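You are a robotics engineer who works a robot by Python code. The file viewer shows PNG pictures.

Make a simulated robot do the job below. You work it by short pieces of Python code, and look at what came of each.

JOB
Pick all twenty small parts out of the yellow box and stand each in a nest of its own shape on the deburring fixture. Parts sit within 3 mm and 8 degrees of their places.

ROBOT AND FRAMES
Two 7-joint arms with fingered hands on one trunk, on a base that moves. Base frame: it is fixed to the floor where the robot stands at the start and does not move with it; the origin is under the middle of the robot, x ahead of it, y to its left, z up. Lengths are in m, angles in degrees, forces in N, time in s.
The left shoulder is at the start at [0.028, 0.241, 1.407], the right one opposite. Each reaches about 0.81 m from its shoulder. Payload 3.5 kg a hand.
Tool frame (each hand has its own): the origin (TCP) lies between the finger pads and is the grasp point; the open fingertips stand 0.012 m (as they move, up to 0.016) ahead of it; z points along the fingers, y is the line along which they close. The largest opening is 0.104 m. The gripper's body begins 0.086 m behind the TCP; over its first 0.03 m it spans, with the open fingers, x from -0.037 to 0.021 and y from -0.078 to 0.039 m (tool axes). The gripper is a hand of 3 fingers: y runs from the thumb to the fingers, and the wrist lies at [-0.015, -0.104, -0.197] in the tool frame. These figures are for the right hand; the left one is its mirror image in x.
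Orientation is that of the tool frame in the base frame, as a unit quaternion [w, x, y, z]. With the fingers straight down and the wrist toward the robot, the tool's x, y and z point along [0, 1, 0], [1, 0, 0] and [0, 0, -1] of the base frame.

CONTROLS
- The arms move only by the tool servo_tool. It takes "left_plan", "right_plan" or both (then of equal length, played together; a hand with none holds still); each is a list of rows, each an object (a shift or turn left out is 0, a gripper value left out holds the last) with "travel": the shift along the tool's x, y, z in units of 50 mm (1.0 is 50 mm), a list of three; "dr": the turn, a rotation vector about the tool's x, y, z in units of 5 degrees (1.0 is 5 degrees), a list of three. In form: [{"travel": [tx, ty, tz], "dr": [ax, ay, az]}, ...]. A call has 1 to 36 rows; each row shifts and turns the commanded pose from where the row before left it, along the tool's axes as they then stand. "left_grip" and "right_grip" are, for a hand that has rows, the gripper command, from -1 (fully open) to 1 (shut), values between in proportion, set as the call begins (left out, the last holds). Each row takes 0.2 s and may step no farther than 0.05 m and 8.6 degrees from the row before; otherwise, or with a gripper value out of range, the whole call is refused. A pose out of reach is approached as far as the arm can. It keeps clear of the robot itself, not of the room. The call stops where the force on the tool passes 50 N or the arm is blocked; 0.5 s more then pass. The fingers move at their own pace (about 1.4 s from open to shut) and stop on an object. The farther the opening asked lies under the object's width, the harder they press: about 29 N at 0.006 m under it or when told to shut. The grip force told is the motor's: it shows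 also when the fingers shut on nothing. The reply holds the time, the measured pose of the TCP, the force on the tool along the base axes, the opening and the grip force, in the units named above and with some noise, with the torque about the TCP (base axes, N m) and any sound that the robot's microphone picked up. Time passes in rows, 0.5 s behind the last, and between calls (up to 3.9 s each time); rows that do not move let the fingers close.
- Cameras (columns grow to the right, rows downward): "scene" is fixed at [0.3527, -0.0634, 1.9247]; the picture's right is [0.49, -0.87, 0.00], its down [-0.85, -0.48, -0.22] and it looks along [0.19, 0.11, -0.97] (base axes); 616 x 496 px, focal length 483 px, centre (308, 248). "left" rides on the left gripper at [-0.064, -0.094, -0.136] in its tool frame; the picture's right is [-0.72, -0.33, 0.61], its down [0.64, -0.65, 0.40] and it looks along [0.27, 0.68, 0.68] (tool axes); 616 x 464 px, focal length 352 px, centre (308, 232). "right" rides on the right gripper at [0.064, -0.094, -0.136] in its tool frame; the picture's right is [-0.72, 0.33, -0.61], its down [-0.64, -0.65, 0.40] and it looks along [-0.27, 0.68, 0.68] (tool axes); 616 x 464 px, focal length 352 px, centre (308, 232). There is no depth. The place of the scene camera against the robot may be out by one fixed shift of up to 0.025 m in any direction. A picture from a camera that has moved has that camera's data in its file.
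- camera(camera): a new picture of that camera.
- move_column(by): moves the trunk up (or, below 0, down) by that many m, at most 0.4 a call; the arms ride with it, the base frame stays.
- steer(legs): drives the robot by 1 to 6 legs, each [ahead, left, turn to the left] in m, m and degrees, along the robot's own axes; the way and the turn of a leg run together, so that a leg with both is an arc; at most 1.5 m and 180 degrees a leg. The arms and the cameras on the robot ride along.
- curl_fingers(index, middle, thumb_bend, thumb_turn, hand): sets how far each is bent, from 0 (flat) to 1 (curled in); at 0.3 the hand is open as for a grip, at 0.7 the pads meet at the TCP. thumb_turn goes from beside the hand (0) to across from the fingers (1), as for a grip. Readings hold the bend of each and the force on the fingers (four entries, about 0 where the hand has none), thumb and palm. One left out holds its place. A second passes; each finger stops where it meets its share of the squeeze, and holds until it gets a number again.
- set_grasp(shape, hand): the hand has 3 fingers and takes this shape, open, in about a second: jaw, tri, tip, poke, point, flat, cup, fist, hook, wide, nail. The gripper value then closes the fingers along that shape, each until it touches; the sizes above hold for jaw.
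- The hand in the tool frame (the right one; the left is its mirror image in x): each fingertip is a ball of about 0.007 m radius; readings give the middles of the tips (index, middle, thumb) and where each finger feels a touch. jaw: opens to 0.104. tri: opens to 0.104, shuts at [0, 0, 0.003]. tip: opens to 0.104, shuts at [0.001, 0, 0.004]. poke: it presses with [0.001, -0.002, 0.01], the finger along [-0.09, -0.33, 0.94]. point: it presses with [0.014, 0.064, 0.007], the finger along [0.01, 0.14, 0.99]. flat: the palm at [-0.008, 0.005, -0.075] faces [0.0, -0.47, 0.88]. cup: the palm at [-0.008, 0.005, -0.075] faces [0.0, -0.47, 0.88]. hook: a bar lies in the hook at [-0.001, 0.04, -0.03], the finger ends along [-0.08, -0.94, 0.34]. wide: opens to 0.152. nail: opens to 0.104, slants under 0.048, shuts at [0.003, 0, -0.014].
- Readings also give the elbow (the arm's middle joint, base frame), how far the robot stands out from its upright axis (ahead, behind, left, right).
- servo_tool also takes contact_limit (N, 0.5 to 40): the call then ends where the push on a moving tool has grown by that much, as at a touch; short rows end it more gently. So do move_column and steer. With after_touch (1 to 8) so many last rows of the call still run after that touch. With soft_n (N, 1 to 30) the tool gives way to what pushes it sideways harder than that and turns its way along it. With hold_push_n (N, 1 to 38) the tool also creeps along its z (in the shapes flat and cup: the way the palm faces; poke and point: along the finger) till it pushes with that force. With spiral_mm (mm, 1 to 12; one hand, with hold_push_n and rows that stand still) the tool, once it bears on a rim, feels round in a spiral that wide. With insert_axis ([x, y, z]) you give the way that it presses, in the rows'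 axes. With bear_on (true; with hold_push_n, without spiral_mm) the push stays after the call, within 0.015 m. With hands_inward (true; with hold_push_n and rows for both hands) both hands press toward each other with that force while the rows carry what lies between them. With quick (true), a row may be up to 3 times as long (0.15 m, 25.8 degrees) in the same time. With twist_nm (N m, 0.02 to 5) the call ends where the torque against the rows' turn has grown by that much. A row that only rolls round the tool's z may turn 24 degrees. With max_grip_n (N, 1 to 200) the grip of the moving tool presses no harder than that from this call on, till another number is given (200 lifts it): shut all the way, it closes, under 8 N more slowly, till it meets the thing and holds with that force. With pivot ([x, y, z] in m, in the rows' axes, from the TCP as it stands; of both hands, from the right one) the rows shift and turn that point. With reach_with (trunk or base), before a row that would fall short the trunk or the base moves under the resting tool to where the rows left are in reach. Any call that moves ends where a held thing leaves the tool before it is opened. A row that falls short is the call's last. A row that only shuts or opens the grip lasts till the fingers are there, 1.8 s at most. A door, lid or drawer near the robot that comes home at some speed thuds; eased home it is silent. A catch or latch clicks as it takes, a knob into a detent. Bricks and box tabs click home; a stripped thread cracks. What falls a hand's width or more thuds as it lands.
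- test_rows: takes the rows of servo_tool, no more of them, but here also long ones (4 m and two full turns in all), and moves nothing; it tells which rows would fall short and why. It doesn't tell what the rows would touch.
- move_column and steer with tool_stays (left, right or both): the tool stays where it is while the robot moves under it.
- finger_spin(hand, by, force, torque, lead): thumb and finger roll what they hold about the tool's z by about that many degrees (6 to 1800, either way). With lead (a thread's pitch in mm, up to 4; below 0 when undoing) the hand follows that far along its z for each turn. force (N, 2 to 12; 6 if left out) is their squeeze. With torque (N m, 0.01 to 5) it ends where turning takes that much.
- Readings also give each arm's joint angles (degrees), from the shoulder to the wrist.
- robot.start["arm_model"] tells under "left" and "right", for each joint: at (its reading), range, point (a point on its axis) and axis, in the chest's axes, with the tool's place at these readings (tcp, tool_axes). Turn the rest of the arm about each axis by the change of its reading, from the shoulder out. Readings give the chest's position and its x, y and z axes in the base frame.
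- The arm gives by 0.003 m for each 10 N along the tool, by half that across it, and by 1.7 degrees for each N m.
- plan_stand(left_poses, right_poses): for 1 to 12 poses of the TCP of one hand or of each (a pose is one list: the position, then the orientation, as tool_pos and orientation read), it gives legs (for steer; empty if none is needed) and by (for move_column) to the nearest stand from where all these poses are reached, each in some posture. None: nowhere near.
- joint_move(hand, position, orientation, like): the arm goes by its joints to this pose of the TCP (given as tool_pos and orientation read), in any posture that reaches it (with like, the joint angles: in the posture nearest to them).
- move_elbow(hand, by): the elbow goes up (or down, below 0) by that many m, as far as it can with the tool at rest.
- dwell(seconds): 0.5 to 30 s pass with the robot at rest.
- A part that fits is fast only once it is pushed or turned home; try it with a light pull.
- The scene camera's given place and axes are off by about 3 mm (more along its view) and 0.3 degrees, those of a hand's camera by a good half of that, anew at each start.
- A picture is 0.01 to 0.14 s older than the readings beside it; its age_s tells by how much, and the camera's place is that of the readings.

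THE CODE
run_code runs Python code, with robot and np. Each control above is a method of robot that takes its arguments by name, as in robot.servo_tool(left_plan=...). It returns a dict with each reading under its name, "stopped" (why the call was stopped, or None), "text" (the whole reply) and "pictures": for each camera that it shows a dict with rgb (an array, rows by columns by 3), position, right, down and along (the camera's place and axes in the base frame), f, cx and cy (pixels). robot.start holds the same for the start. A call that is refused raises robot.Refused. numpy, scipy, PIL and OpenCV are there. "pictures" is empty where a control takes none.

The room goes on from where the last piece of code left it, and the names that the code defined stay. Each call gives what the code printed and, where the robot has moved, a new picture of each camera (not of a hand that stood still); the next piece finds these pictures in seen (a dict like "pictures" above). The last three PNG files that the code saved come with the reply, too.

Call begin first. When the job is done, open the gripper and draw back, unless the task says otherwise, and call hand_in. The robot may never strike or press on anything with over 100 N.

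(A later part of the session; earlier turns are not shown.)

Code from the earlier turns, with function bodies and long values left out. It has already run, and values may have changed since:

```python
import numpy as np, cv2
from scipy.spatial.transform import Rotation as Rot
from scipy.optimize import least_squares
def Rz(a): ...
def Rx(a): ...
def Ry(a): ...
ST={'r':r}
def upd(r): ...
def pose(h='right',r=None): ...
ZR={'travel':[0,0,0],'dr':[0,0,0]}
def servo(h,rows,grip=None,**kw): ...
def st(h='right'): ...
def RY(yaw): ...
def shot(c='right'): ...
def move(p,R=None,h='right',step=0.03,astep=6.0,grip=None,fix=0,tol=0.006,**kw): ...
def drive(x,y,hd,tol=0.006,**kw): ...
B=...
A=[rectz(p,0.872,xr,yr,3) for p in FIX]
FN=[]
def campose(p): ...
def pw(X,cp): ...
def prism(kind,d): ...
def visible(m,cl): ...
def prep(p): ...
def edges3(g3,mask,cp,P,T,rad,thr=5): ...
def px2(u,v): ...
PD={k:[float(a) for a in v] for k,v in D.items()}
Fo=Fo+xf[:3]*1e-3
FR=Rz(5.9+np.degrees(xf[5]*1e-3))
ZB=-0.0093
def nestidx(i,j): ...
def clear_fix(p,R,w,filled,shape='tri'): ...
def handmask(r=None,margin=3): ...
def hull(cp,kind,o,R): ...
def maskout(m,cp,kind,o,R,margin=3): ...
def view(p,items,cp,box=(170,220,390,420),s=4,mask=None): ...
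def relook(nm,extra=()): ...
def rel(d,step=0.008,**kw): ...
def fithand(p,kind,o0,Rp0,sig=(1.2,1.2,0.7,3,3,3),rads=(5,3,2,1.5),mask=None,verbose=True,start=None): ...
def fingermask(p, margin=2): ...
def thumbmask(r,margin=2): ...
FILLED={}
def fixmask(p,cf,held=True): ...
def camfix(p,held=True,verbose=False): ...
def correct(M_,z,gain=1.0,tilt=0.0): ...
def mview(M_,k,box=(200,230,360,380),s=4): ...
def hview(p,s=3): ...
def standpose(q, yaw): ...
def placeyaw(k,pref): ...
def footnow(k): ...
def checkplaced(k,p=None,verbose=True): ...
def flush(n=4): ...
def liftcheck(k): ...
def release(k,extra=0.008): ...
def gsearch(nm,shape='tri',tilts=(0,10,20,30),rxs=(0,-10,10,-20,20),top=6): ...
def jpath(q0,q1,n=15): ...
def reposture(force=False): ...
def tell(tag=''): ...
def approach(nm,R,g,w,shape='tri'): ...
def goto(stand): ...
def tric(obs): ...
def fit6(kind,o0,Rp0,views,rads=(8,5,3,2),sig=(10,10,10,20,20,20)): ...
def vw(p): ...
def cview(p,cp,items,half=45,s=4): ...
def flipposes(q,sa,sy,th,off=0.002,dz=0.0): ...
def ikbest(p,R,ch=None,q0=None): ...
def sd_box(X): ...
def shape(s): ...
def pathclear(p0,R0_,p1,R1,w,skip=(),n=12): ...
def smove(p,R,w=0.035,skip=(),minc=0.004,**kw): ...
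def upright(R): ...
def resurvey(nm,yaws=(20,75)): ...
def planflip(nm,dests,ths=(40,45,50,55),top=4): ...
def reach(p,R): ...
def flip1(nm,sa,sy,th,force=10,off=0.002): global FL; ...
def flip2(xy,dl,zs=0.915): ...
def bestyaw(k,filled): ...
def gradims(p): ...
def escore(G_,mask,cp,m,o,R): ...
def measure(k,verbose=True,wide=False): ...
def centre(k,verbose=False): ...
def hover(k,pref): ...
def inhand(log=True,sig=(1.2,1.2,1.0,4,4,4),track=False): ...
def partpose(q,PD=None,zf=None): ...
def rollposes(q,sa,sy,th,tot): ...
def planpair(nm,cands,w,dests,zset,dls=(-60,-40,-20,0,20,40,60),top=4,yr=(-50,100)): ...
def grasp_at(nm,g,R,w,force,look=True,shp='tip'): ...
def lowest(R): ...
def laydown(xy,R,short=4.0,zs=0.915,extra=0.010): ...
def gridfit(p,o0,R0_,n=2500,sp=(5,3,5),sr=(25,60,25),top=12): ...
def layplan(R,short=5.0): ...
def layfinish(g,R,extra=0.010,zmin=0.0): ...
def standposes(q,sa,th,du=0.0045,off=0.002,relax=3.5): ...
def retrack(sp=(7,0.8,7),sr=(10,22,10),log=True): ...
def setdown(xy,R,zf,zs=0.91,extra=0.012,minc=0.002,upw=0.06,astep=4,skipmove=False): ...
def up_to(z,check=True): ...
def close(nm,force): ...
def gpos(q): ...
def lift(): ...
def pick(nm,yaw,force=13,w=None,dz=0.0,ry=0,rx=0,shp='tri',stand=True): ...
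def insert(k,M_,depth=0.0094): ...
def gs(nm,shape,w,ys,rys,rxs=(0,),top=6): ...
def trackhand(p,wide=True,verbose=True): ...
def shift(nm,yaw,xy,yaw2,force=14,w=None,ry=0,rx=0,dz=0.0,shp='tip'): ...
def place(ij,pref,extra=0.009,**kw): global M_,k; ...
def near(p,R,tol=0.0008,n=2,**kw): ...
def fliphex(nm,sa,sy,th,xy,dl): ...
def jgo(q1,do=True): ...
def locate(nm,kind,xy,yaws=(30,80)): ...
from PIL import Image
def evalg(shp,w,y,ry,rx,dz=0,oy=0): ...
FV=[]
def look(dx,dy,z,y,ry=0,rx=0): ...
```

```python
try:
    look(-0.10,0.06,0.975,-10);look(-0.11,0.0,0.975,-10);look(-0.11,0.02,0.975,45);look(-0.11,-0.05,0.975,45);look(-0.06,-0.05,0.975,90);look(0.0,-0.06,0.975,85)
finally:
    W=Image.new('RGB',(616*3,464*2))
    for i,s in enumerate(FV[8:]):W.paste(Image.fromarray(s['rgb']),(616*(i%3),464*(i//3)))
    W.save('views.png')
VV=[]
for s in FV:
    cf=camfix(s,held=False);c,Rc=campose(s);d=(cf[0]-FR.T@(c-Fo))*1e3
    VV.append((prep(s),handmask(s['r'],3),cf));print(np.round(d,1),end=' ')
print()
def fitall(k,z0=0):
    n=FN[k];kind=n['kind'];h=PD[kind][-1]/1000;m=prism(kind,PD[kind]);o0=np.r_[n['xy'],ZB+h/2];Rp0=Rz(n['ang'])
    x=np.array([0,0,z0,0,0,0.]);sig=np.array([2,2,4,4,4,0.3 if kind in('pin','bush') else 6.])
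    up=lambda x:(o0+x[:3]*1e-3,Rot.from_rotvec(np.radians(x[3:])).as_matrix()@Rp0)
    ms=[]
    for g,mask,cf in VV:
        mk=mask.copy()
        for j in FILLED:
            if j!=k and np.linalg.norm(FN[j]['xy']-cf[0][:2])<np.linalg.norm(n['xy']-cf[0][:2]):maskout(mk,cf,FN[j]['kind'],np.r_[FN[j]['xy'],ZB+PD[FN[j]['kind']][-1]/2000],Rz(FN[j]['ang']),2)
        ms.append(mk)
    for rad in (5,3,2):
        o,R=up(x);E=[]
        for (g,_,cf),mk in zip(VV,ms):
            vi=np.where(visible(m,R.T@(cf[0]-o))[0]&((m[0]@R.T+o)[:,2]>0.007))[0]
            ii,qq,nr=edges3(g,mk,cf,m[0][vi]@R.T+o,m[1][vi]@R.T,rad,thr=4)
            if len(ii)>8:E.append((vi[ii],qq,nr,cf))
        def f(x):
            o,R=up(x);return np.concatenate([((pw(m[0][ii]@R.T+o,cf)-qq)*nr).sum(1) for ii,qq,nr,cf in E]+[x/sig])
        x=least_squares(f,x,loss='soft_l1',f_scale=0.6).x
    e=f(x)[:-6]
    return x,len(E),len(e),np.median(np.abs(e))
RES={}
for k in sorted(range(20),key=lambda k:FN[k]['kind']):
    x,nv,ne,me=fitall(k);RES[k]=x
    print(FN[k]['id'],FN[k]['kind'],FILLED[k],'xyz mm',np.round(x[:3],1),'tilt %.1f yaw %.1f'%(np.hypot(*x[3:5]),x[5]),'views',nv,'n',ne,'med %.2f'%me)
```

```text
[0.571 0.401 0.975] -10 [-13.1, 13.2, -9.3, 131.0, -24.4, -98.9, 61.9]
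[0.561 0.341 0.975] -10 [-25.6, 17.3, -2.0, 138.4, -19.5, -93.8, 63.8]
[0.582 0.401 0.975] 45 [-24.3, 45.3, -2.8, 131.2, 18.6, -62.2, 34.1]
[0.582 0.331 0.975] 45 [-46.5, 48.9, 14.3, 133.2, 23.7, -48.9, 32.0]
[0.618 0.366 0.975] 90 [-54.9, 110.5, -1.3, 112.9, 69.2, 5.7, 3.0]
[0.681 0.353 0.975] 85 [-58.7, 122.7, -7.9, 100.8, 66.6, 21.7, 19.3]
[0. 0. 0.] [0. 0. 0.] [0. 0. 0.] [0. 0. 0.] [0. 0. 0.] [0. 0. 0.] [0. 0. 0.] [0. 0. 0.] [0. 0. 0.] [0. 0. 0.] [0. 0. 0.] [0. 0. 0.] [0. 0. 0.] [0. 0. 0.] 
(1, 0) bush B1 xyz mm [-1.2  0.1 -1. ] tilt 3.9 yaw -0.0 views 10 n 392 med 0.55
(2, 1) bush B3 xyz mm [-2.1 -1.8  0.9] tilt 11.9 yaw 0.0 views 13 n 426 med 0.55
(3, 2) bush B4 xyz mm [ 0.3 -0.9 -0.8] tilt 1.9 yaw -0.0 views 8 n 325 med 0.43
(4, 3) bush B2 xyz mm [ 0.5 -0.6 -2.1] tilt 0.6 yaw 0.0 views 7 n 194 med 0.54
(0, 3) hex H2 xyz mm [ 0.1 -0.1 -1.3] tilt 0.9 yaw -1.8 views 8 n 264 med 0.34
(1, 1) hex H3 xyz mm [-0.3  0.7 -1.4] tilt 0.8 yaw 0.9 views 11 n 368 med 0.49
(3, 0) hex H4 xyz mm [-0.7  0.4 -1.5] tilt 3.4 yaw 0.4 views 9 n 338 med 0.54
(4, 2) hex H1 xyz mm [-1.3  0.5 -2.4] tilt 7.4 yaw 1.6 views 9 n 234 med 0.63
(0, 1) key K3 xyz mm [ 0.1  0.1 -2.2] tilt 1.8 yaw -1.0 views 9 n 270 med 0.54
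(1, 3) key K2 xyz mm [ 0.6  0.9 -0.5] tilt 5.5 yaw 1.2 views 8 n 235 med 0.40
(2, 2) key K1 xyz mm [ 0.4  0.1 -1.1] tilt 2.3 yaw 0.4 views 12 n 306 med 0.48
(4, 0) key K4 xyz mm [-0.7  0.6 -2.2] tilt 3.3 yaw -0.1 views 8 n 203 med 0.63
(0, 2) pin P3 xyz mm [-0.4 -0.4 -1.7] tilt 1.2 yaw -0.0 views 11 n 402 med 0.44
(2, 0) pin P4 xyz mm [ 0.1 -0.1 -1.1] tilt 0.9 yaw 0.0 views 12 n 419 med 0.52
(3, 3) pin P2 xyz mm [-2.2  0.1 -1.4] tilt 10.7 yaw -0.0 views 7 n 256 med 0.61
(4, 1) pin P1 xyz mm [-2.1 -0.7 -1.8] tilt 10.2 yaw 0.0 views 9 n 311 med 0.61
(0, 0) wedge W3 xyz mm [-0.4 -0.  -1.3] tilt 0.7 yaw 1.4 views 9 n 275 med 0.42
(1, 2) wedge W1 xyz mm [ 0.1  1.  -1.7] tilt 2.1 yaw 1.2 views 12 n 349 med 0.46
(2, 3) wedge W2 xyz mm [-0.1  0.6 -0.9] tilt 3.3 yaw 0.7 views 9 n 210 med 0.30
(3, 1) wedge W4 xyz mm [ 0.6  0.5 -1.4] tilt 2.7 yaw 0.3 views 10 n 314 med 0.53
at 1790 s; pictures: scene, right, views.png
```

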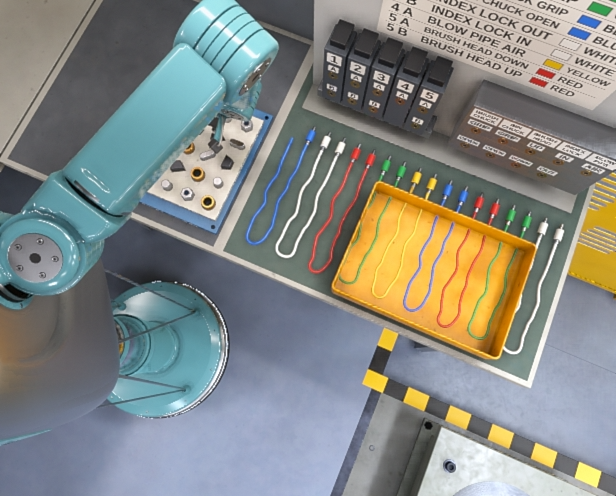

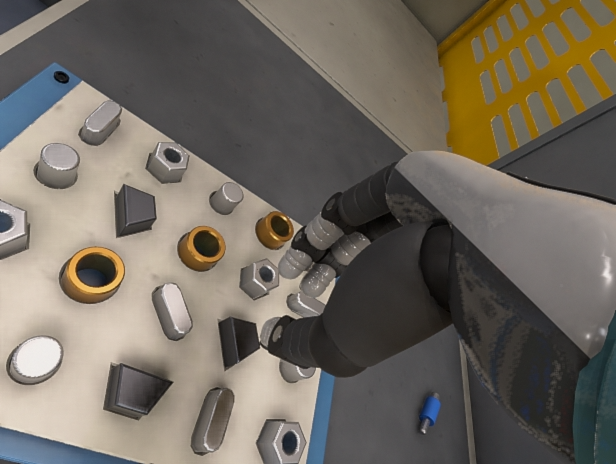

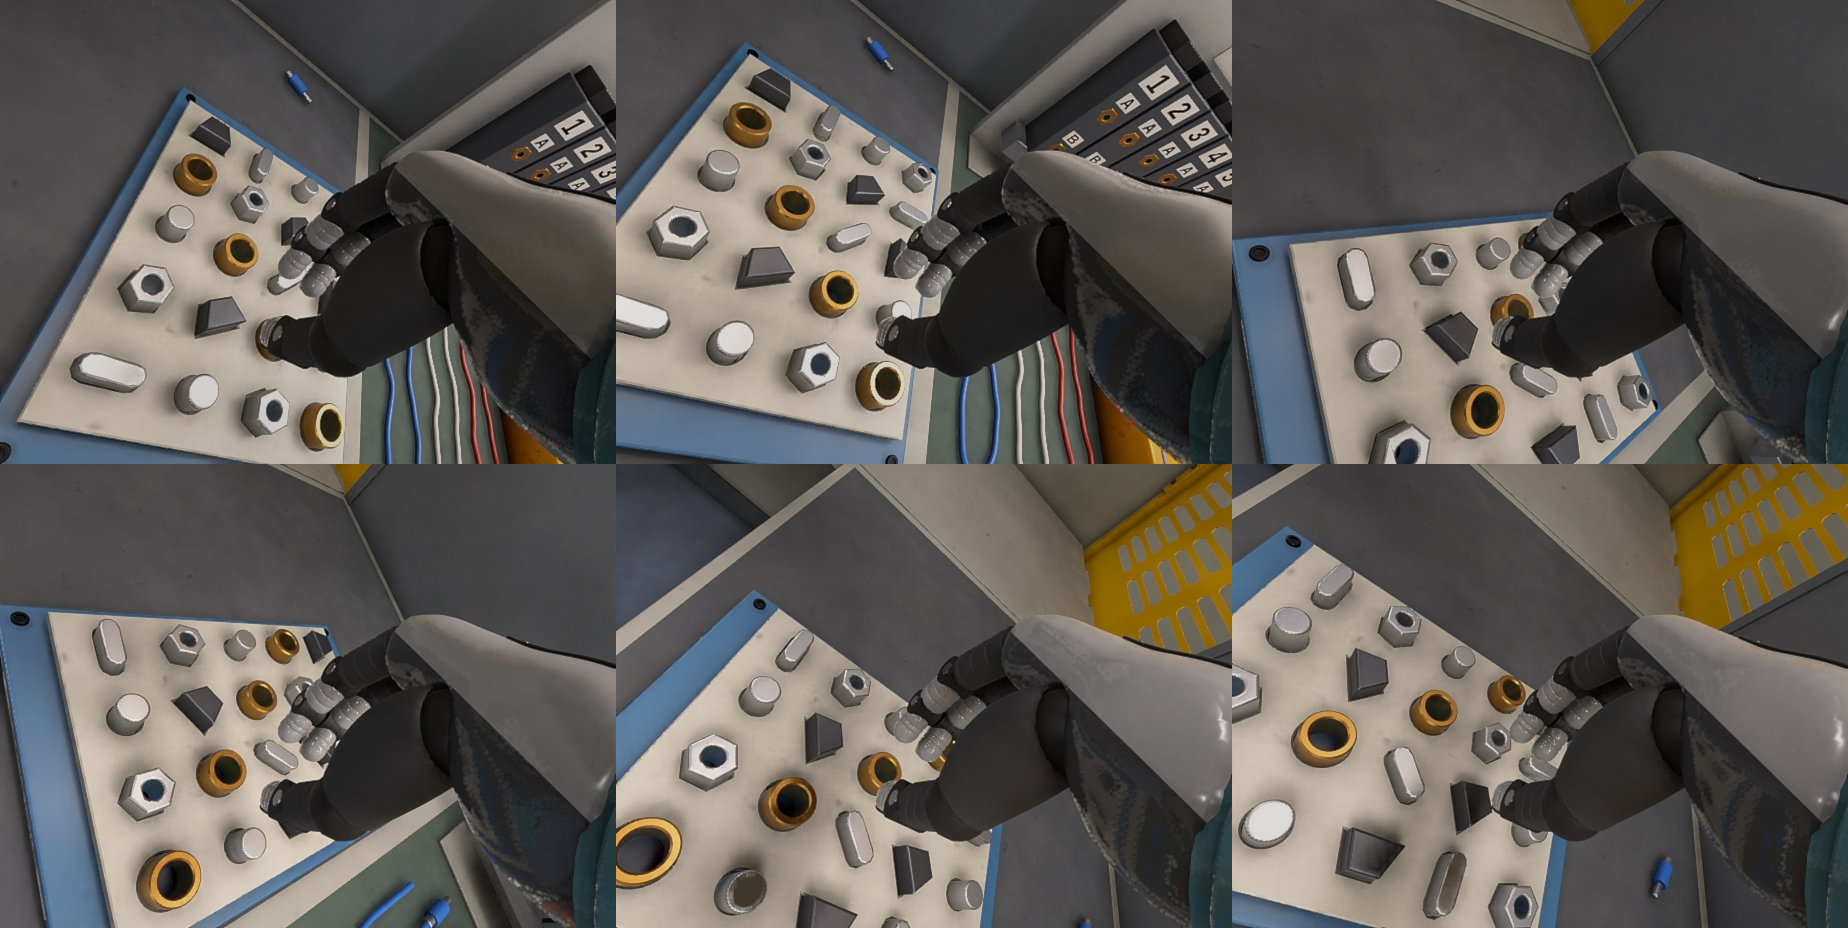

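```python
print(PD,ZB)
def crop(i,k,x=None,hw=45,s=4,draw=True):
    n=FN[k];kind=n['kind'];h=PD[kind][-1]/1000;o0=np.r_[n['xy'],ZB+h/2];cf=VV[i][2];u=pw(o0+[0,0,0.006],cf)
    if not(25<u[0]<591 and 25<u[1]<439) or VV[i][1][int(u[1]),int(u[0])]==0:return None
    x0=int(np.clip(u[0]-hw,0,616-2*hw));y0=int(np.clip(u[1]-hw,0,464-2*hw))
    return view(FV[i],[],cf,box=(x0,y0,x0+2*hw,y0+2*hw),s=s)
def sheet(ks,fn,n=7,s=3):
    W=Image.new('RGB',(90*s*n,90*s*len(ks)))
    for r_,k in enumerate(ks):
        cs=[c for c in (crop(i,k,s=s) for i in range(len(FV))) if c is not None]
        idx=np.unique(np.linspace(0,len(cs)-1,n).round().astype(int))
        for c_,j in enumerate(idx):W.paste(Image.fromarray(cs[j]),(90*s*c_,90*s*r_))
    W.save(fn)
sheet([nestidx(2,1),nestidx(1,0),nestidx(3,3),nestidx(4,1),nestidx(2,0),nestidx(4,2)],'sus.png')
```

```text
{'pin': [19.776546855755388, 31.998518614930525], 'bush': [29.449483470277915, 28.560457315479187], 'hex': [24.560739369850733, 29.910906354151617], 'key': [35.49937843771455, 12.217352047388871, 26.167811151428072], 'wedge': [19.392627583637, 31.61738329703154, 18.018361055852278, 28.14554323566738]} -0.0093
at 1790 s; pictures: sus.png
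```

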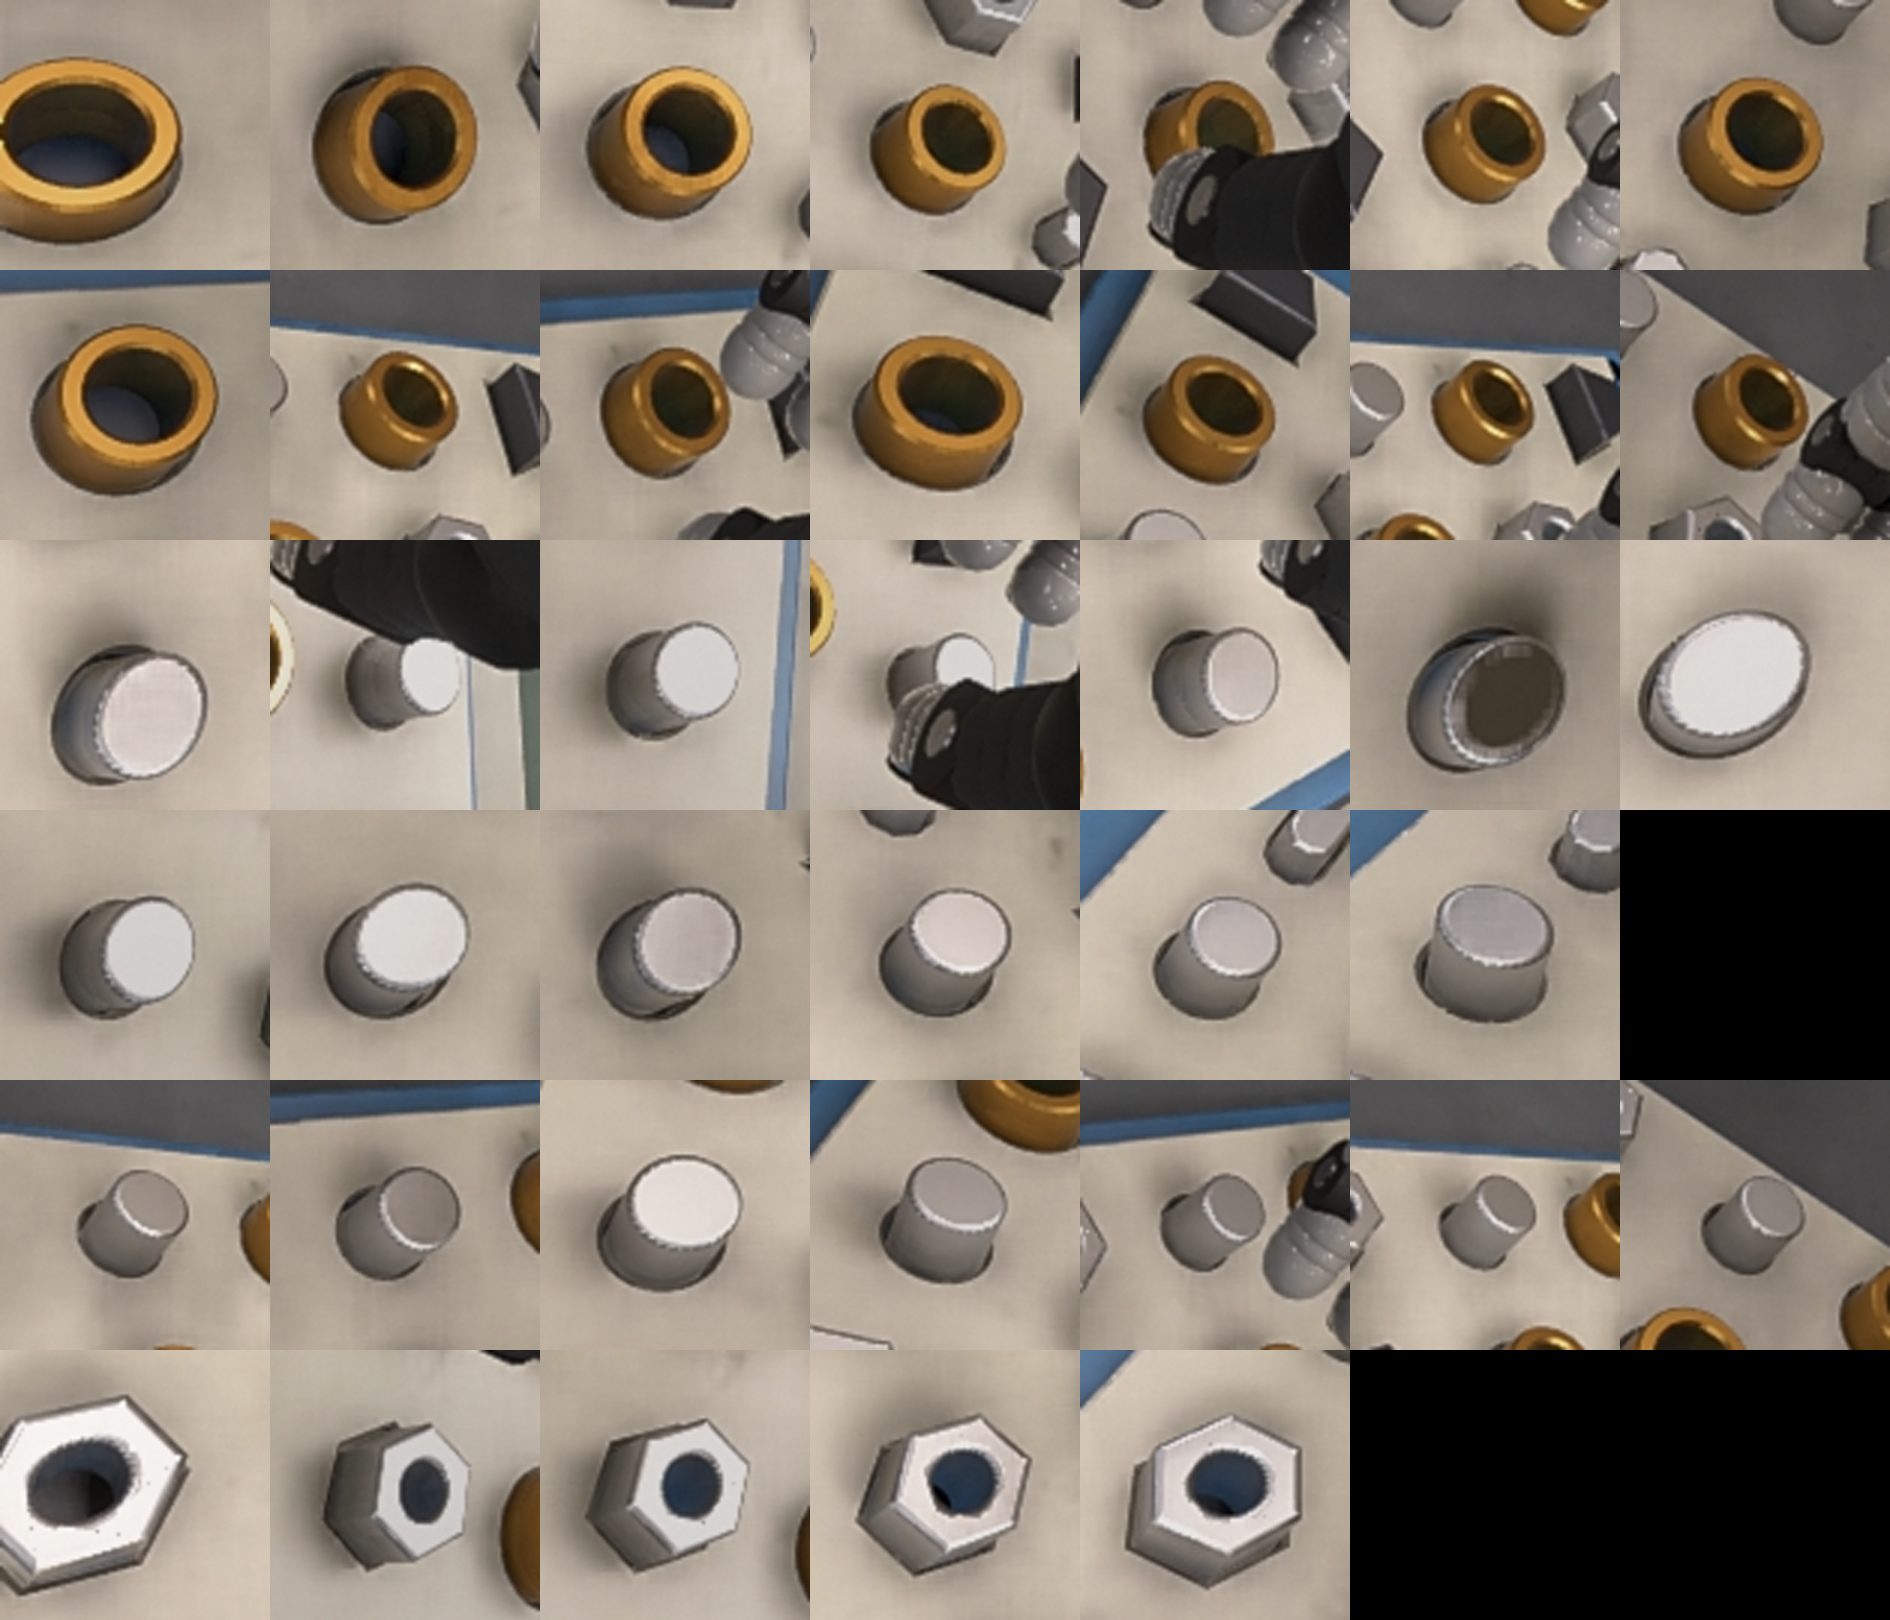

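```python
from scipy.sparse import lil_matrix
MOD={}
for kind in PD:
    m=prism(kind,PD[kind]);top=(m[3][:,2]>0.5)
    MOD[kind]=[a[top] for a in m]
def ppose(k,x):   # x: shift of the top centre (mm), rotation about it (deg)
    n=FN[k];h=PD[n['kind']][-1]/1000;R=Rot.from_rotvec(np.radians(x[3:])).as_matrix()@Rz(n['ang'])
    return np.r_[n['xy'],ZB+h]+x[:3]*1e-3-R@[0,0,h/2],R
def cpose(i,y):
    c,R=VV[i][2];return c+y[:3]*1e-3,Rot.from_rotvec(y[3:]*1e-3).as_matrix()@R
XP=np.zeros((20,6));XP[:,2]=-1.2;XC=np.zeros((len(VV),6))
MK={}
for i,(g,mask,cf) in enumerate(VV):
    MK[i]=mask
for it,rad in enumerate((4,3,2.5,2,2)):
    OB=[]
    for i,(g,mask,cf0) in enumerate(VV):
        cf=cpose(i,XC[i])
        for k in range(20):
            m=MOD[FN[k]['kind']];o,R=ppose(k,XP[k]);vis,sil=visible(m,R.T@(cf[0]-o));vi=np.where(vis)[0]
            ii,qq,nr=edges3(g,mask,cf,m[0][vi]@R.T+o,m[1][vi]@R.T,rad,thr=4)
            if len(ii)>0.5*len(m[0]):OB.append((i,k,m[0][vi[ii]],qq,nr,np.where(sil[vi[ii]],1.0,0.5)))
    def res(ob,xp,xc):
        o,R=ppose(ob[1],xp);return ((pw(ob[2]@R.T+o,cpose(ob[0],xc))-ob[3])*ob[4]).sum(1)*ob[5]
    for alt in range(4):
        for i in range(len(VV)):
            obs=[ob for ob in OB if ob[0]==i]
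            XC[i]=least_squares(lambda y:np.concatenate([res(ob,XP[ob[1]],y) for ob in obs]+[y[:3]/1.0,y[3:]/4.0]),XC[i],loss='soft_l1',f_scale=0.5).x
        for k in range(20):
            obs=[ob for ob in OB if ob[1]==k];rnd=FN[k]['kind'] in('pin','bush')
            sg=np.array([3,3,6,(0.3 if it<1 else 8),(0.3 if it<1 else 8),0.3 if rnd else 8.])
            XP[k]=least_squares(lambda x:np.concatenate([res(ob,x,XC[ob[0]]) for ob in obs]+[x/sg]),XP[k],loss='soft_l1',f_scale=0.5).x
print(np.round(XC,1))
for k in sorted(range(20),key=lambda k:FN[k]['kind']):
    obs=[ob for ob in OB if ob[1]==k];e=np.concatenate([res(ob,XP[k],XC[ob[0]]) for ob in obs]);x=XP[k]
    print(FN[k]['id'],FN[k]['kind'],FILLED[k],'top xyz mm',np.round(x[:3],1),'tilt %.1f yaw %.1f'%(np.hypot(*x[3:5]),x[5]),'views',len(obs),'med %.2f'%np.median(np.abs(e)))
ims=[]
for i in (9,11):
    ims.append(view(FV[i],[(FN[k]['kind'],*ppose(k,np.array([0,0,np.median(XP[:,2]),0,0,0.]))) for k in range(20)],cpose(i,XC[i]),box=(0,40,360,464),s=3))
Image.fromarray(np.hstack(ims)).save('ov.png')
```

```text
[[ 1.9 -0.2 -0.   0.   5.4 -2.5]
 [ 0.1  0.5 -0.4  0.6 -2.8 -0.4]
 [ 0.2 -0.5  0.   1.8 -0.4 -0. ]
 [ 0.   0.4 -0.5 -1.5 -3.2 -0.6]
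 [ 1.2  0.2  1.1  0.   6.8 -0.6]
 [ 0.   0.3  0.1 -0.8 -0.2  1. ]
 [ 0.1  0.2 -0.1 -0.5 -0.2 -0.6]
 [ 0.7  0.1  0.9 -3.   0.1 -2.9]
 [ 0.   0.7  0.9 -0.1 -2.9 -1.2]
 [-0.4  0.6 -0.1 -2.5 -0.3  1.4]
 [-0.6  0.5  1.   0.2 -0.7 -0.3]
 [-1.4 -0.7  0.4  4.3  0.7 -1.7]
 [-1.3 -0.3  0.3  3.1  0.5  0.4]
 [-0.1 -1.  -0.3  4.2 -0.2  0.3]]
(1, 0) bush B1 top xyz mm [ 0.1  0.6 -1.4] tilt 2.3 yaw 0.0 views 10 med 0.19
(2, 1) bush B3 top xyz mm [ 0.  -0.3 -1. ] tilt 1.4 yaw 0.0 views 12 med 0.24
(3, 2) bush B4 top xyz mm [ 0.4 -0.4 -0.9] tilt 2.0 yaw -0.0 views 8 med 0.26
(4, 3) bush B2 top xyz mm [ 0.5 -0.6 -2.3] tilt 2.9 yaw -0.0 views 5 med 0.21
(0, 3) hex H2 top xyz mm [ 0.3 -0.2 -1.3] tilt 0.9 yaw 0.7 views 7 med 0.20
(1, 1) hex H3 top xyz mm [ 0.5  0.7 -1.8] tilt 0.7 yaw 1.4 views 10 med 0.14
(3, 0) hex H4 top xyz mm [-0.1  0.2 -1. ] tilt 1.9 yaw 0.2 views 9 med 0.18
(4, 2) hex H1 top xyz mm [-0.3 -0.8 -2.9] tilt 5.5 yaw 3.0 views 7 med 0.30
(0, 1) key K3 top xyz mm [ 0.1 -0.5 -1.8] tilt 2.0 yaw -2.2 views 9 med 0.19
(1, 3) key K2 top xyz mm [-0.7  1.  -0.1] tilt 4.2 yaw 1.0 views 8 med 0.22
(2, 2) key K1 top xyz mm [ 0.4 -0.5 -1.6] tilt 1.8 yaw 0.3 views 11 med 0.23
(4, 0) key K4 top xyz mm [-0.5  0.2 -1.6] tilt 5.9 yaw -0.6 views 7 med 0.20
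(0, 2) pin P3 top xyz mm [-0.1 -0.2 -1.7] tilt 0.3 yaw 0.0 views 10 med 0.18
(2, 0) pin P4 top xyz mm [ 0.4 -0.1 -0.9] tilt 1.0 yaw -0.0 views 10 med 0.19
(3, 3) pin P2 top xyz mm [ 0.1 -0.6 -1.6] tilt 6.9 yaw 0.0 views 7 med 0.34
(4, 1) pin P1 top xyz mm [-0.1  0.8 -2.3] tilt 9.1 yaw 0.0 views 8 med 0.37
(0, 0) wedge W3 top xyz mm [ 0.6 -0.1 -2.1] tilt 1.0 yaw 0.4 views 9 med 0.21
(1, 2) wedge W1 top xyz mm [ 0.5  0.7 -1.3] tilt 2.7 yaw 0.7 views 11 med 0.14
(2, 3) wedge W2 top xyz mm [ 0.5  0.3 -0.3] tilt 2.9 yaw 0.8 views 7 med 0.23
(3, 1) wedge W4 top xyz mm [ 1.1  0.2 -1.7] tilt 4.6 yaw 1.1 views 10 med 0.17
at 1790 s; pictures: none, as the robot has not moved
```

```python
zmed=np.median(XP[:,2]);print('median top offset',zmed)
for k in range(20):
    if FN[k]['kind']=='pin':print(FN[k])
ks=[nestidx(3,3),nestidx(4,1),nestidx(4,2),nestidx(4,0),nestidx(1,3),nestidx(2,1)];s=3;n=6
W=Image.new('RGB',(90*s*n,90*s*len(ks)))
for r_,k in enumerate(ks):
    vs=[ob[0] for ob in OB if ob[1]==k];vs=[vs[j] for j in np.unique(np.linspace(0,len(vs)-1,n).round().astype(int))]
    for c_,i in enumerate(vs):
        cf=cpose(i,XC[i]);o,R=ppose(k,np.array([XP[k,0],XP[k,1],zmed,0,0,0.]));u=pw(o+[0,0,0.006],cf)
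        x0=int(np.clip(u[0]-45,0,616-90));y0=int(np.clip(u[1]-45,0,464-90))
        W.paste(Image.fromarray(view(FV[i],[(FN[k]['kind'],o,R)],cf,box=(x0,y0,x0+90,y0+90),s=s)),(90*s*c_,90*s*r_))
W.save('ov2.png')
```

```text
median top offset -1.5794616622532165
{'id': (0, 2), 'kind': 'pin', 'xy': array([ 0.104, -0.026]), 'ang': 0.0}
{'id': (2, 0), 'kind': 'pin', 'xy': array([0.   , 0.078]), 'ang': 0.0}
{'id': (3, 3), 'kind': 'pin', 'xy': array([-0.052, -0.078]), 'ang': 0.0}
{'id': (4, 1), 'kind': 'pin', 'xy': array([-0.104,  0.026]), 'ang': 0.0}
at 1790 s; pictures: ov2.png
```

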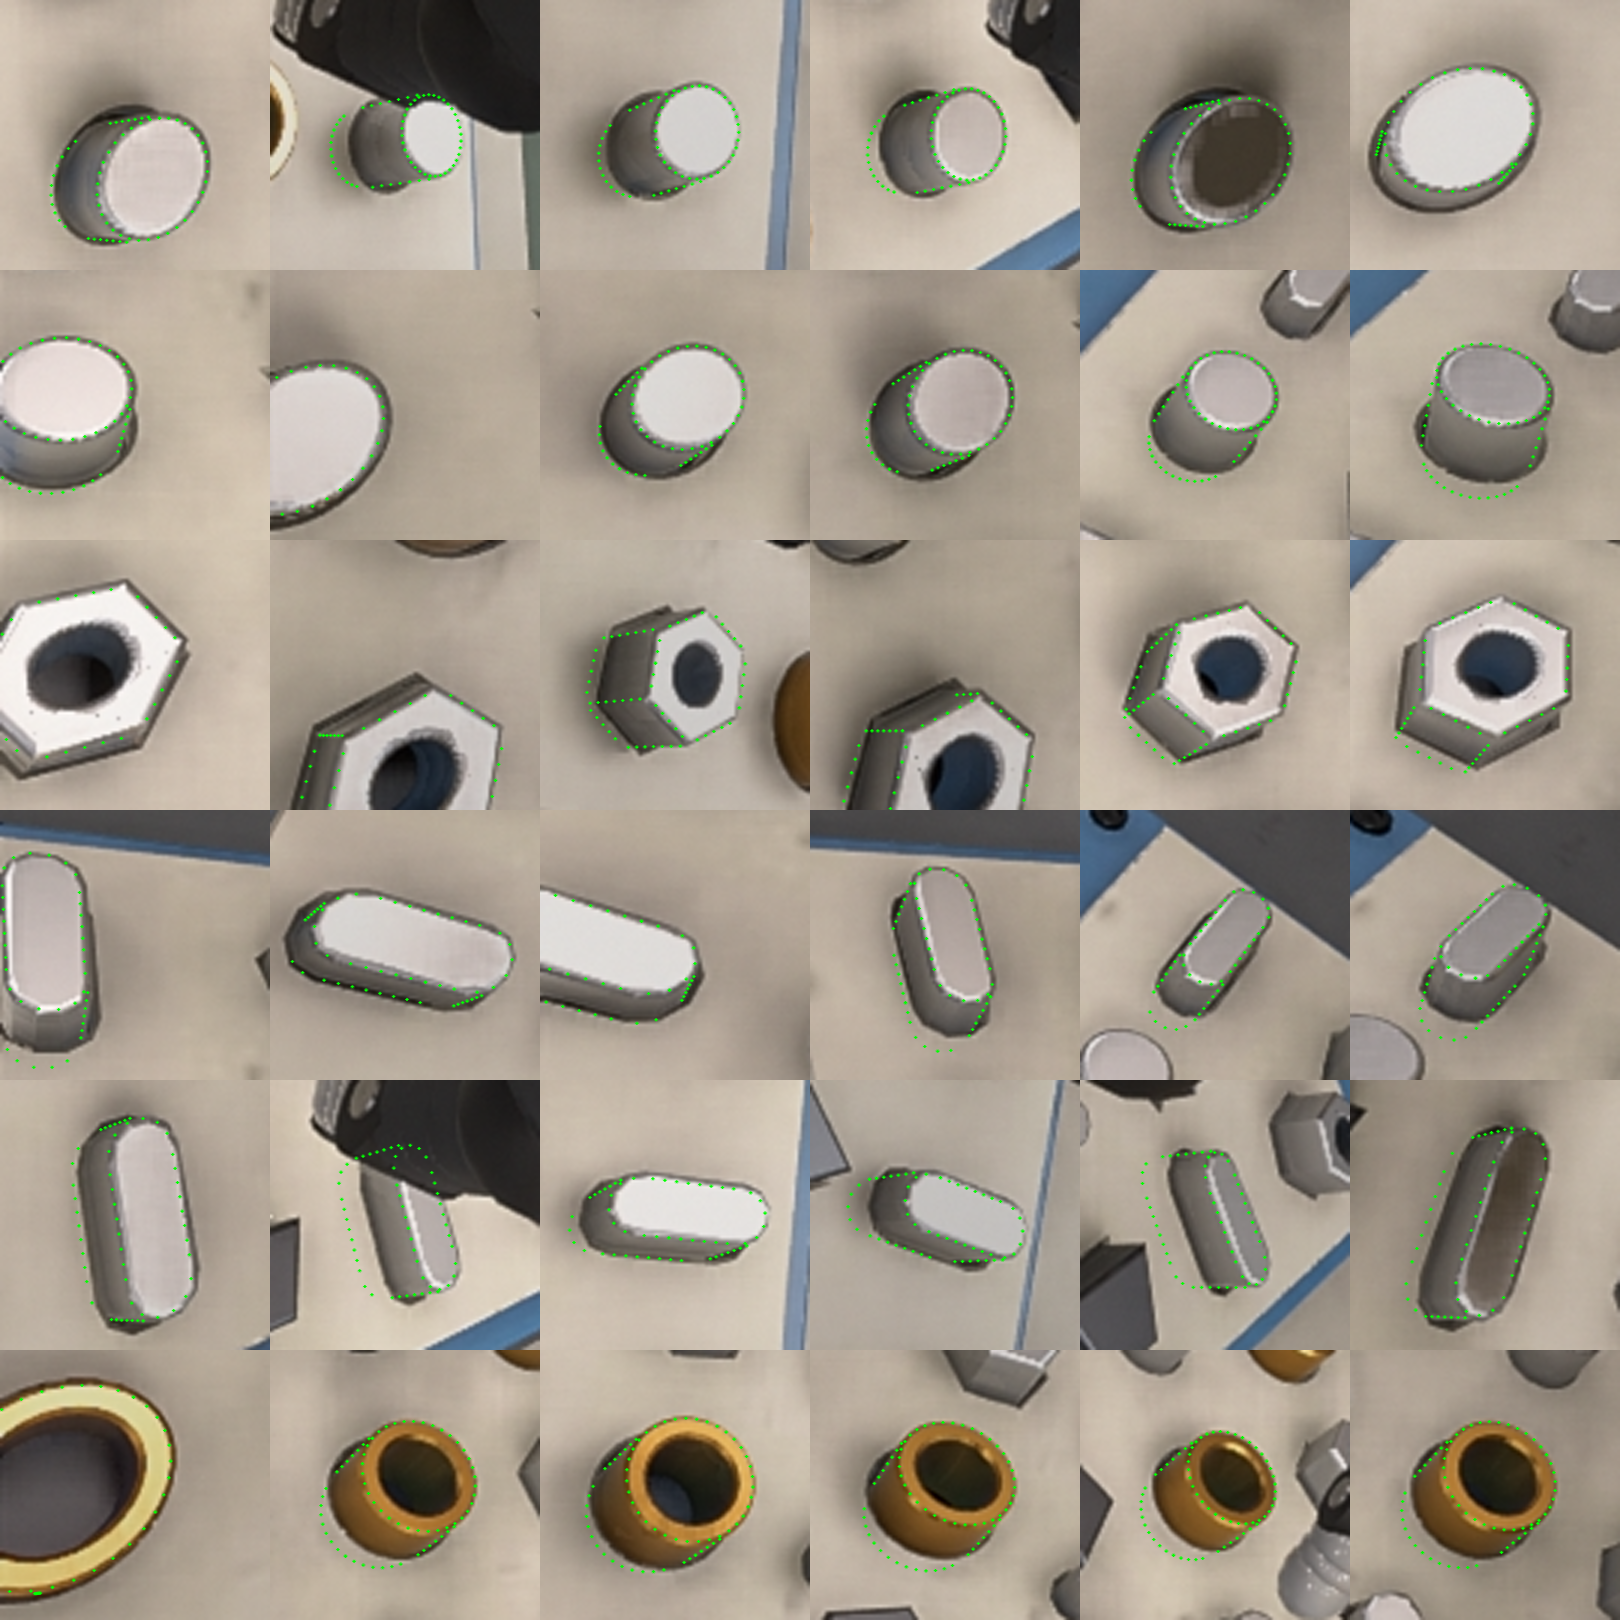

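```python
p0,R0_=pose();move([p0[0],p0[1],1.02],R0_);st()
move([0.64,0.33,1.04],RY(40));st()
reposture();st()
r=servo('right',[ZR]*6,-1.0)
tgt=np.array([0.50,0.20,1.10]);reach(tgt,RY(10));move(tgt,RY(10));st()
r=upd(robot.steer(legs=[[-0.10,0.10,0]]));print(r['stopped']);st()
robot.dwell(seconds=2)
s=robot.camera(camera='scene')['pictures']['scene']['rgb'];s0=robot.start['pictures']['scene']['rgb']
bx_=(110,20,590,400)
A=Image.fromarray(s0).crop(bx_).resize((960,760),Image.BICUBIC);B=Image.fromarray(s).crop(bx_).resize((960,760),Image.BICUBIC)
W=Image.new('RGB',(1920,760));W.paste(A,(0,0));W.paste(B,(960,0));W.save('cmp.png')
print(ST['r']['right_width'],ST['r']['left_width'],ST['r']['left_tool_pos'])
```

```text
right t 1790.7 p [0.6801 0.3518 1.0203] yaw 84.8 z [-0.0019  0.0021 -1.    ] F [0.0, 1.2, 0.0] w 0.0221 gf 0.0 q [-45.6, 128.4, -19.3, 106.9, 66.2, 24.3, 23.6] base [0.1342, 0.3943, 45.3]
right t 1792.9 p [0.6395 0.3317 1.0418] yaw 40.2 z [-0.0028  0.0035 -1.    ] F [-0.5, -0.2, 0.9] w 0.0221 gf 0.0 q [26.9, 101.0, -67.4, 133.8, 18.0, -37.3, 83.6] base [0.1342, 0.3943, 45.3]
reposture [-28.0, 47.2, 21.2, 131.1, 40.8, -67.0, 18.9]
right t 1796.9 p [0.6449 0.3577 1.04  ] yaw 45.6 z [ 0.0008  0.0019 -1.    ] F [0.5, 0.1, -0.3] w 0.0221 gf 0.0 q [-28.0, 47.2, 21.2, 131.1, 40.8, -67.0, 18.9] base [0.1342, 0.3943, 45.3]
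Traceback (most recent call last):
  File "code119", line 5, in <module>
    tgt=np.array([0.50,0.20,1.10]);reach(tgt,RY(10));move(tgt,RY(10));st()
                                   ~~~~~^^^^^^^^^^^^
  File "code61", line 4, in reach
    if not t.startswith('every row'):raise MoveErr(t)
                                     ^^^^^^^^^^^^^^^^
MoveErr: right hand would fall short: row 2, 3, 4, 5 (row 2: joint 4 at its end (1 is at the shoulder); short by 0.024 m and 4.0 degrees; the last pose is in reach with the trunk moved by 0.15 m; with reach_with the robot looks for a place from which the rows are in reach)
right fingertips at the last pose, as now bent (base frame): [[0.554, 0.219, 1.097], [0.558, 0.202, 1.097], [0.44, 0.191, 1.099]]
at 1804 s; pictures: scene, right
```

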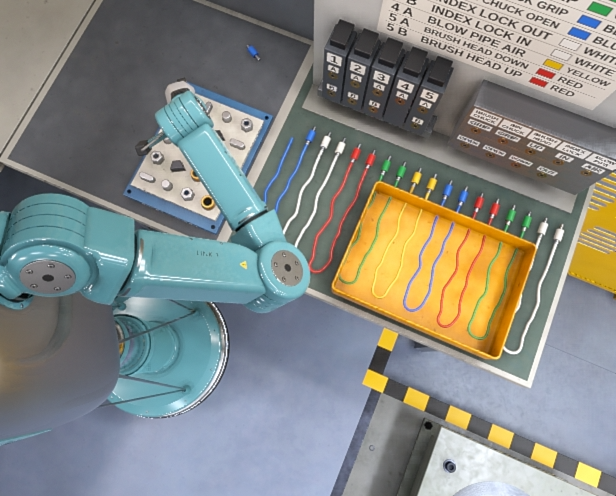

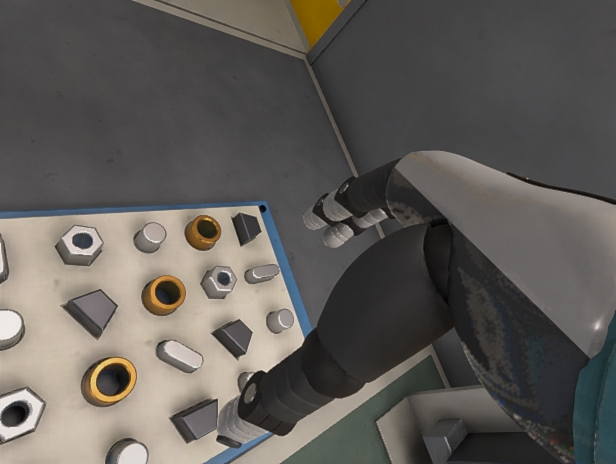

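```python
drive(0.0,0.10,45,tol=0.02,contact_limit=15);st()
robot.dwell(seconds=2)
s=robot.camera(camera='scene')['pictures']['scene']['rgb'];s0=robot.start['pictures']['scene']['rgb']
bx_=(110,20,590,400)
A=Image.fromarray(s0).crop(bx_).resize((864,684),Image.BICUBIC);B=Image.fromarray(s).crop(bx_).resize((864,684),Image.BICUBIC)
W=Image.new('RGB',(1728,684));W.paste(A,(0,0));W.paste(B,(864,0));W.save('cmp.png')
print(ST['r']['right_width'],ST['r']['left_width'],ST['r']['left_tool_pos'])
```

```text
right t 1812.5 p [0.5084 0.062  1.0402] yaw 45.6 z [ 0.0019 -0.0008 -1.    ] F [-0.3, 0.1, 0.0] w 0.0949 gf 0.0 q [-28.1, 47.3, 21.2, 131.2, 40.8, -66.9, 18.9] base [-0.0057, 0.0998, 45.6]
0.0949 0.1035 [0.2061, 0.6235, 1.2616]
at 1815 s; pictures: scene, right, left, cmp.png
```

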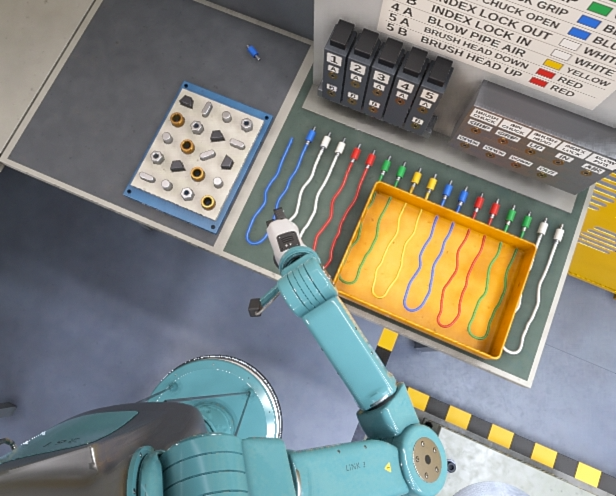

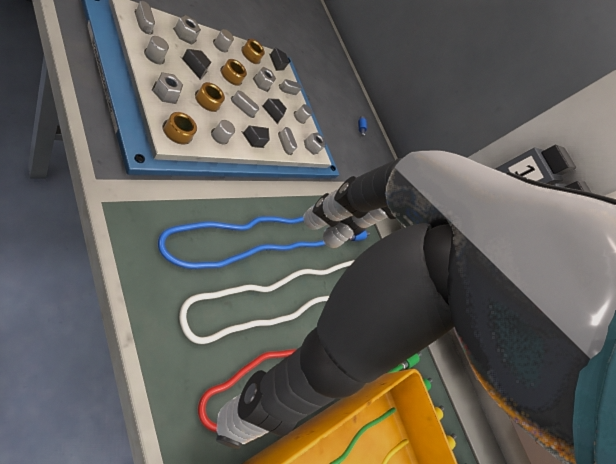

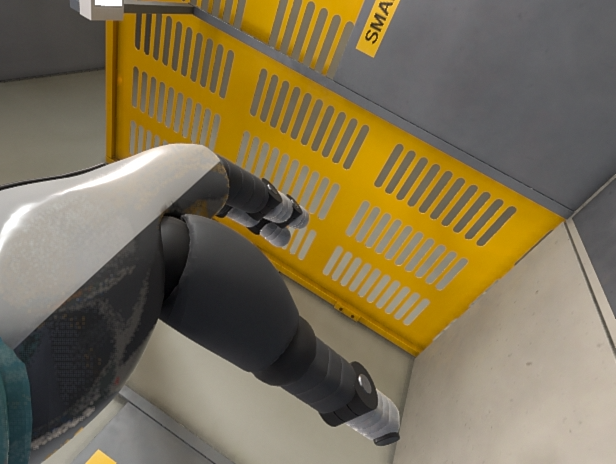

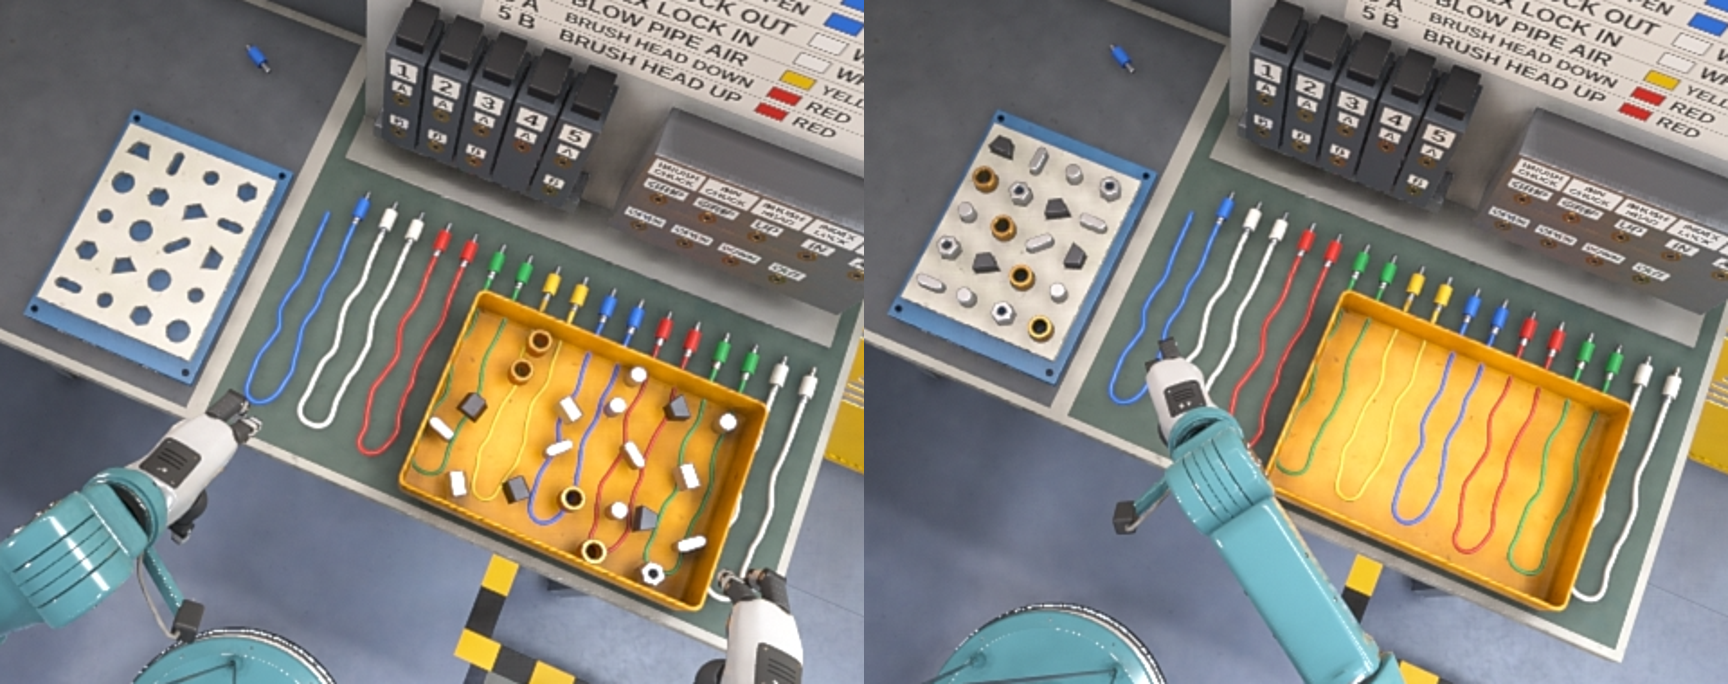

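Request:
hand_in()

```text
Handed in.
```

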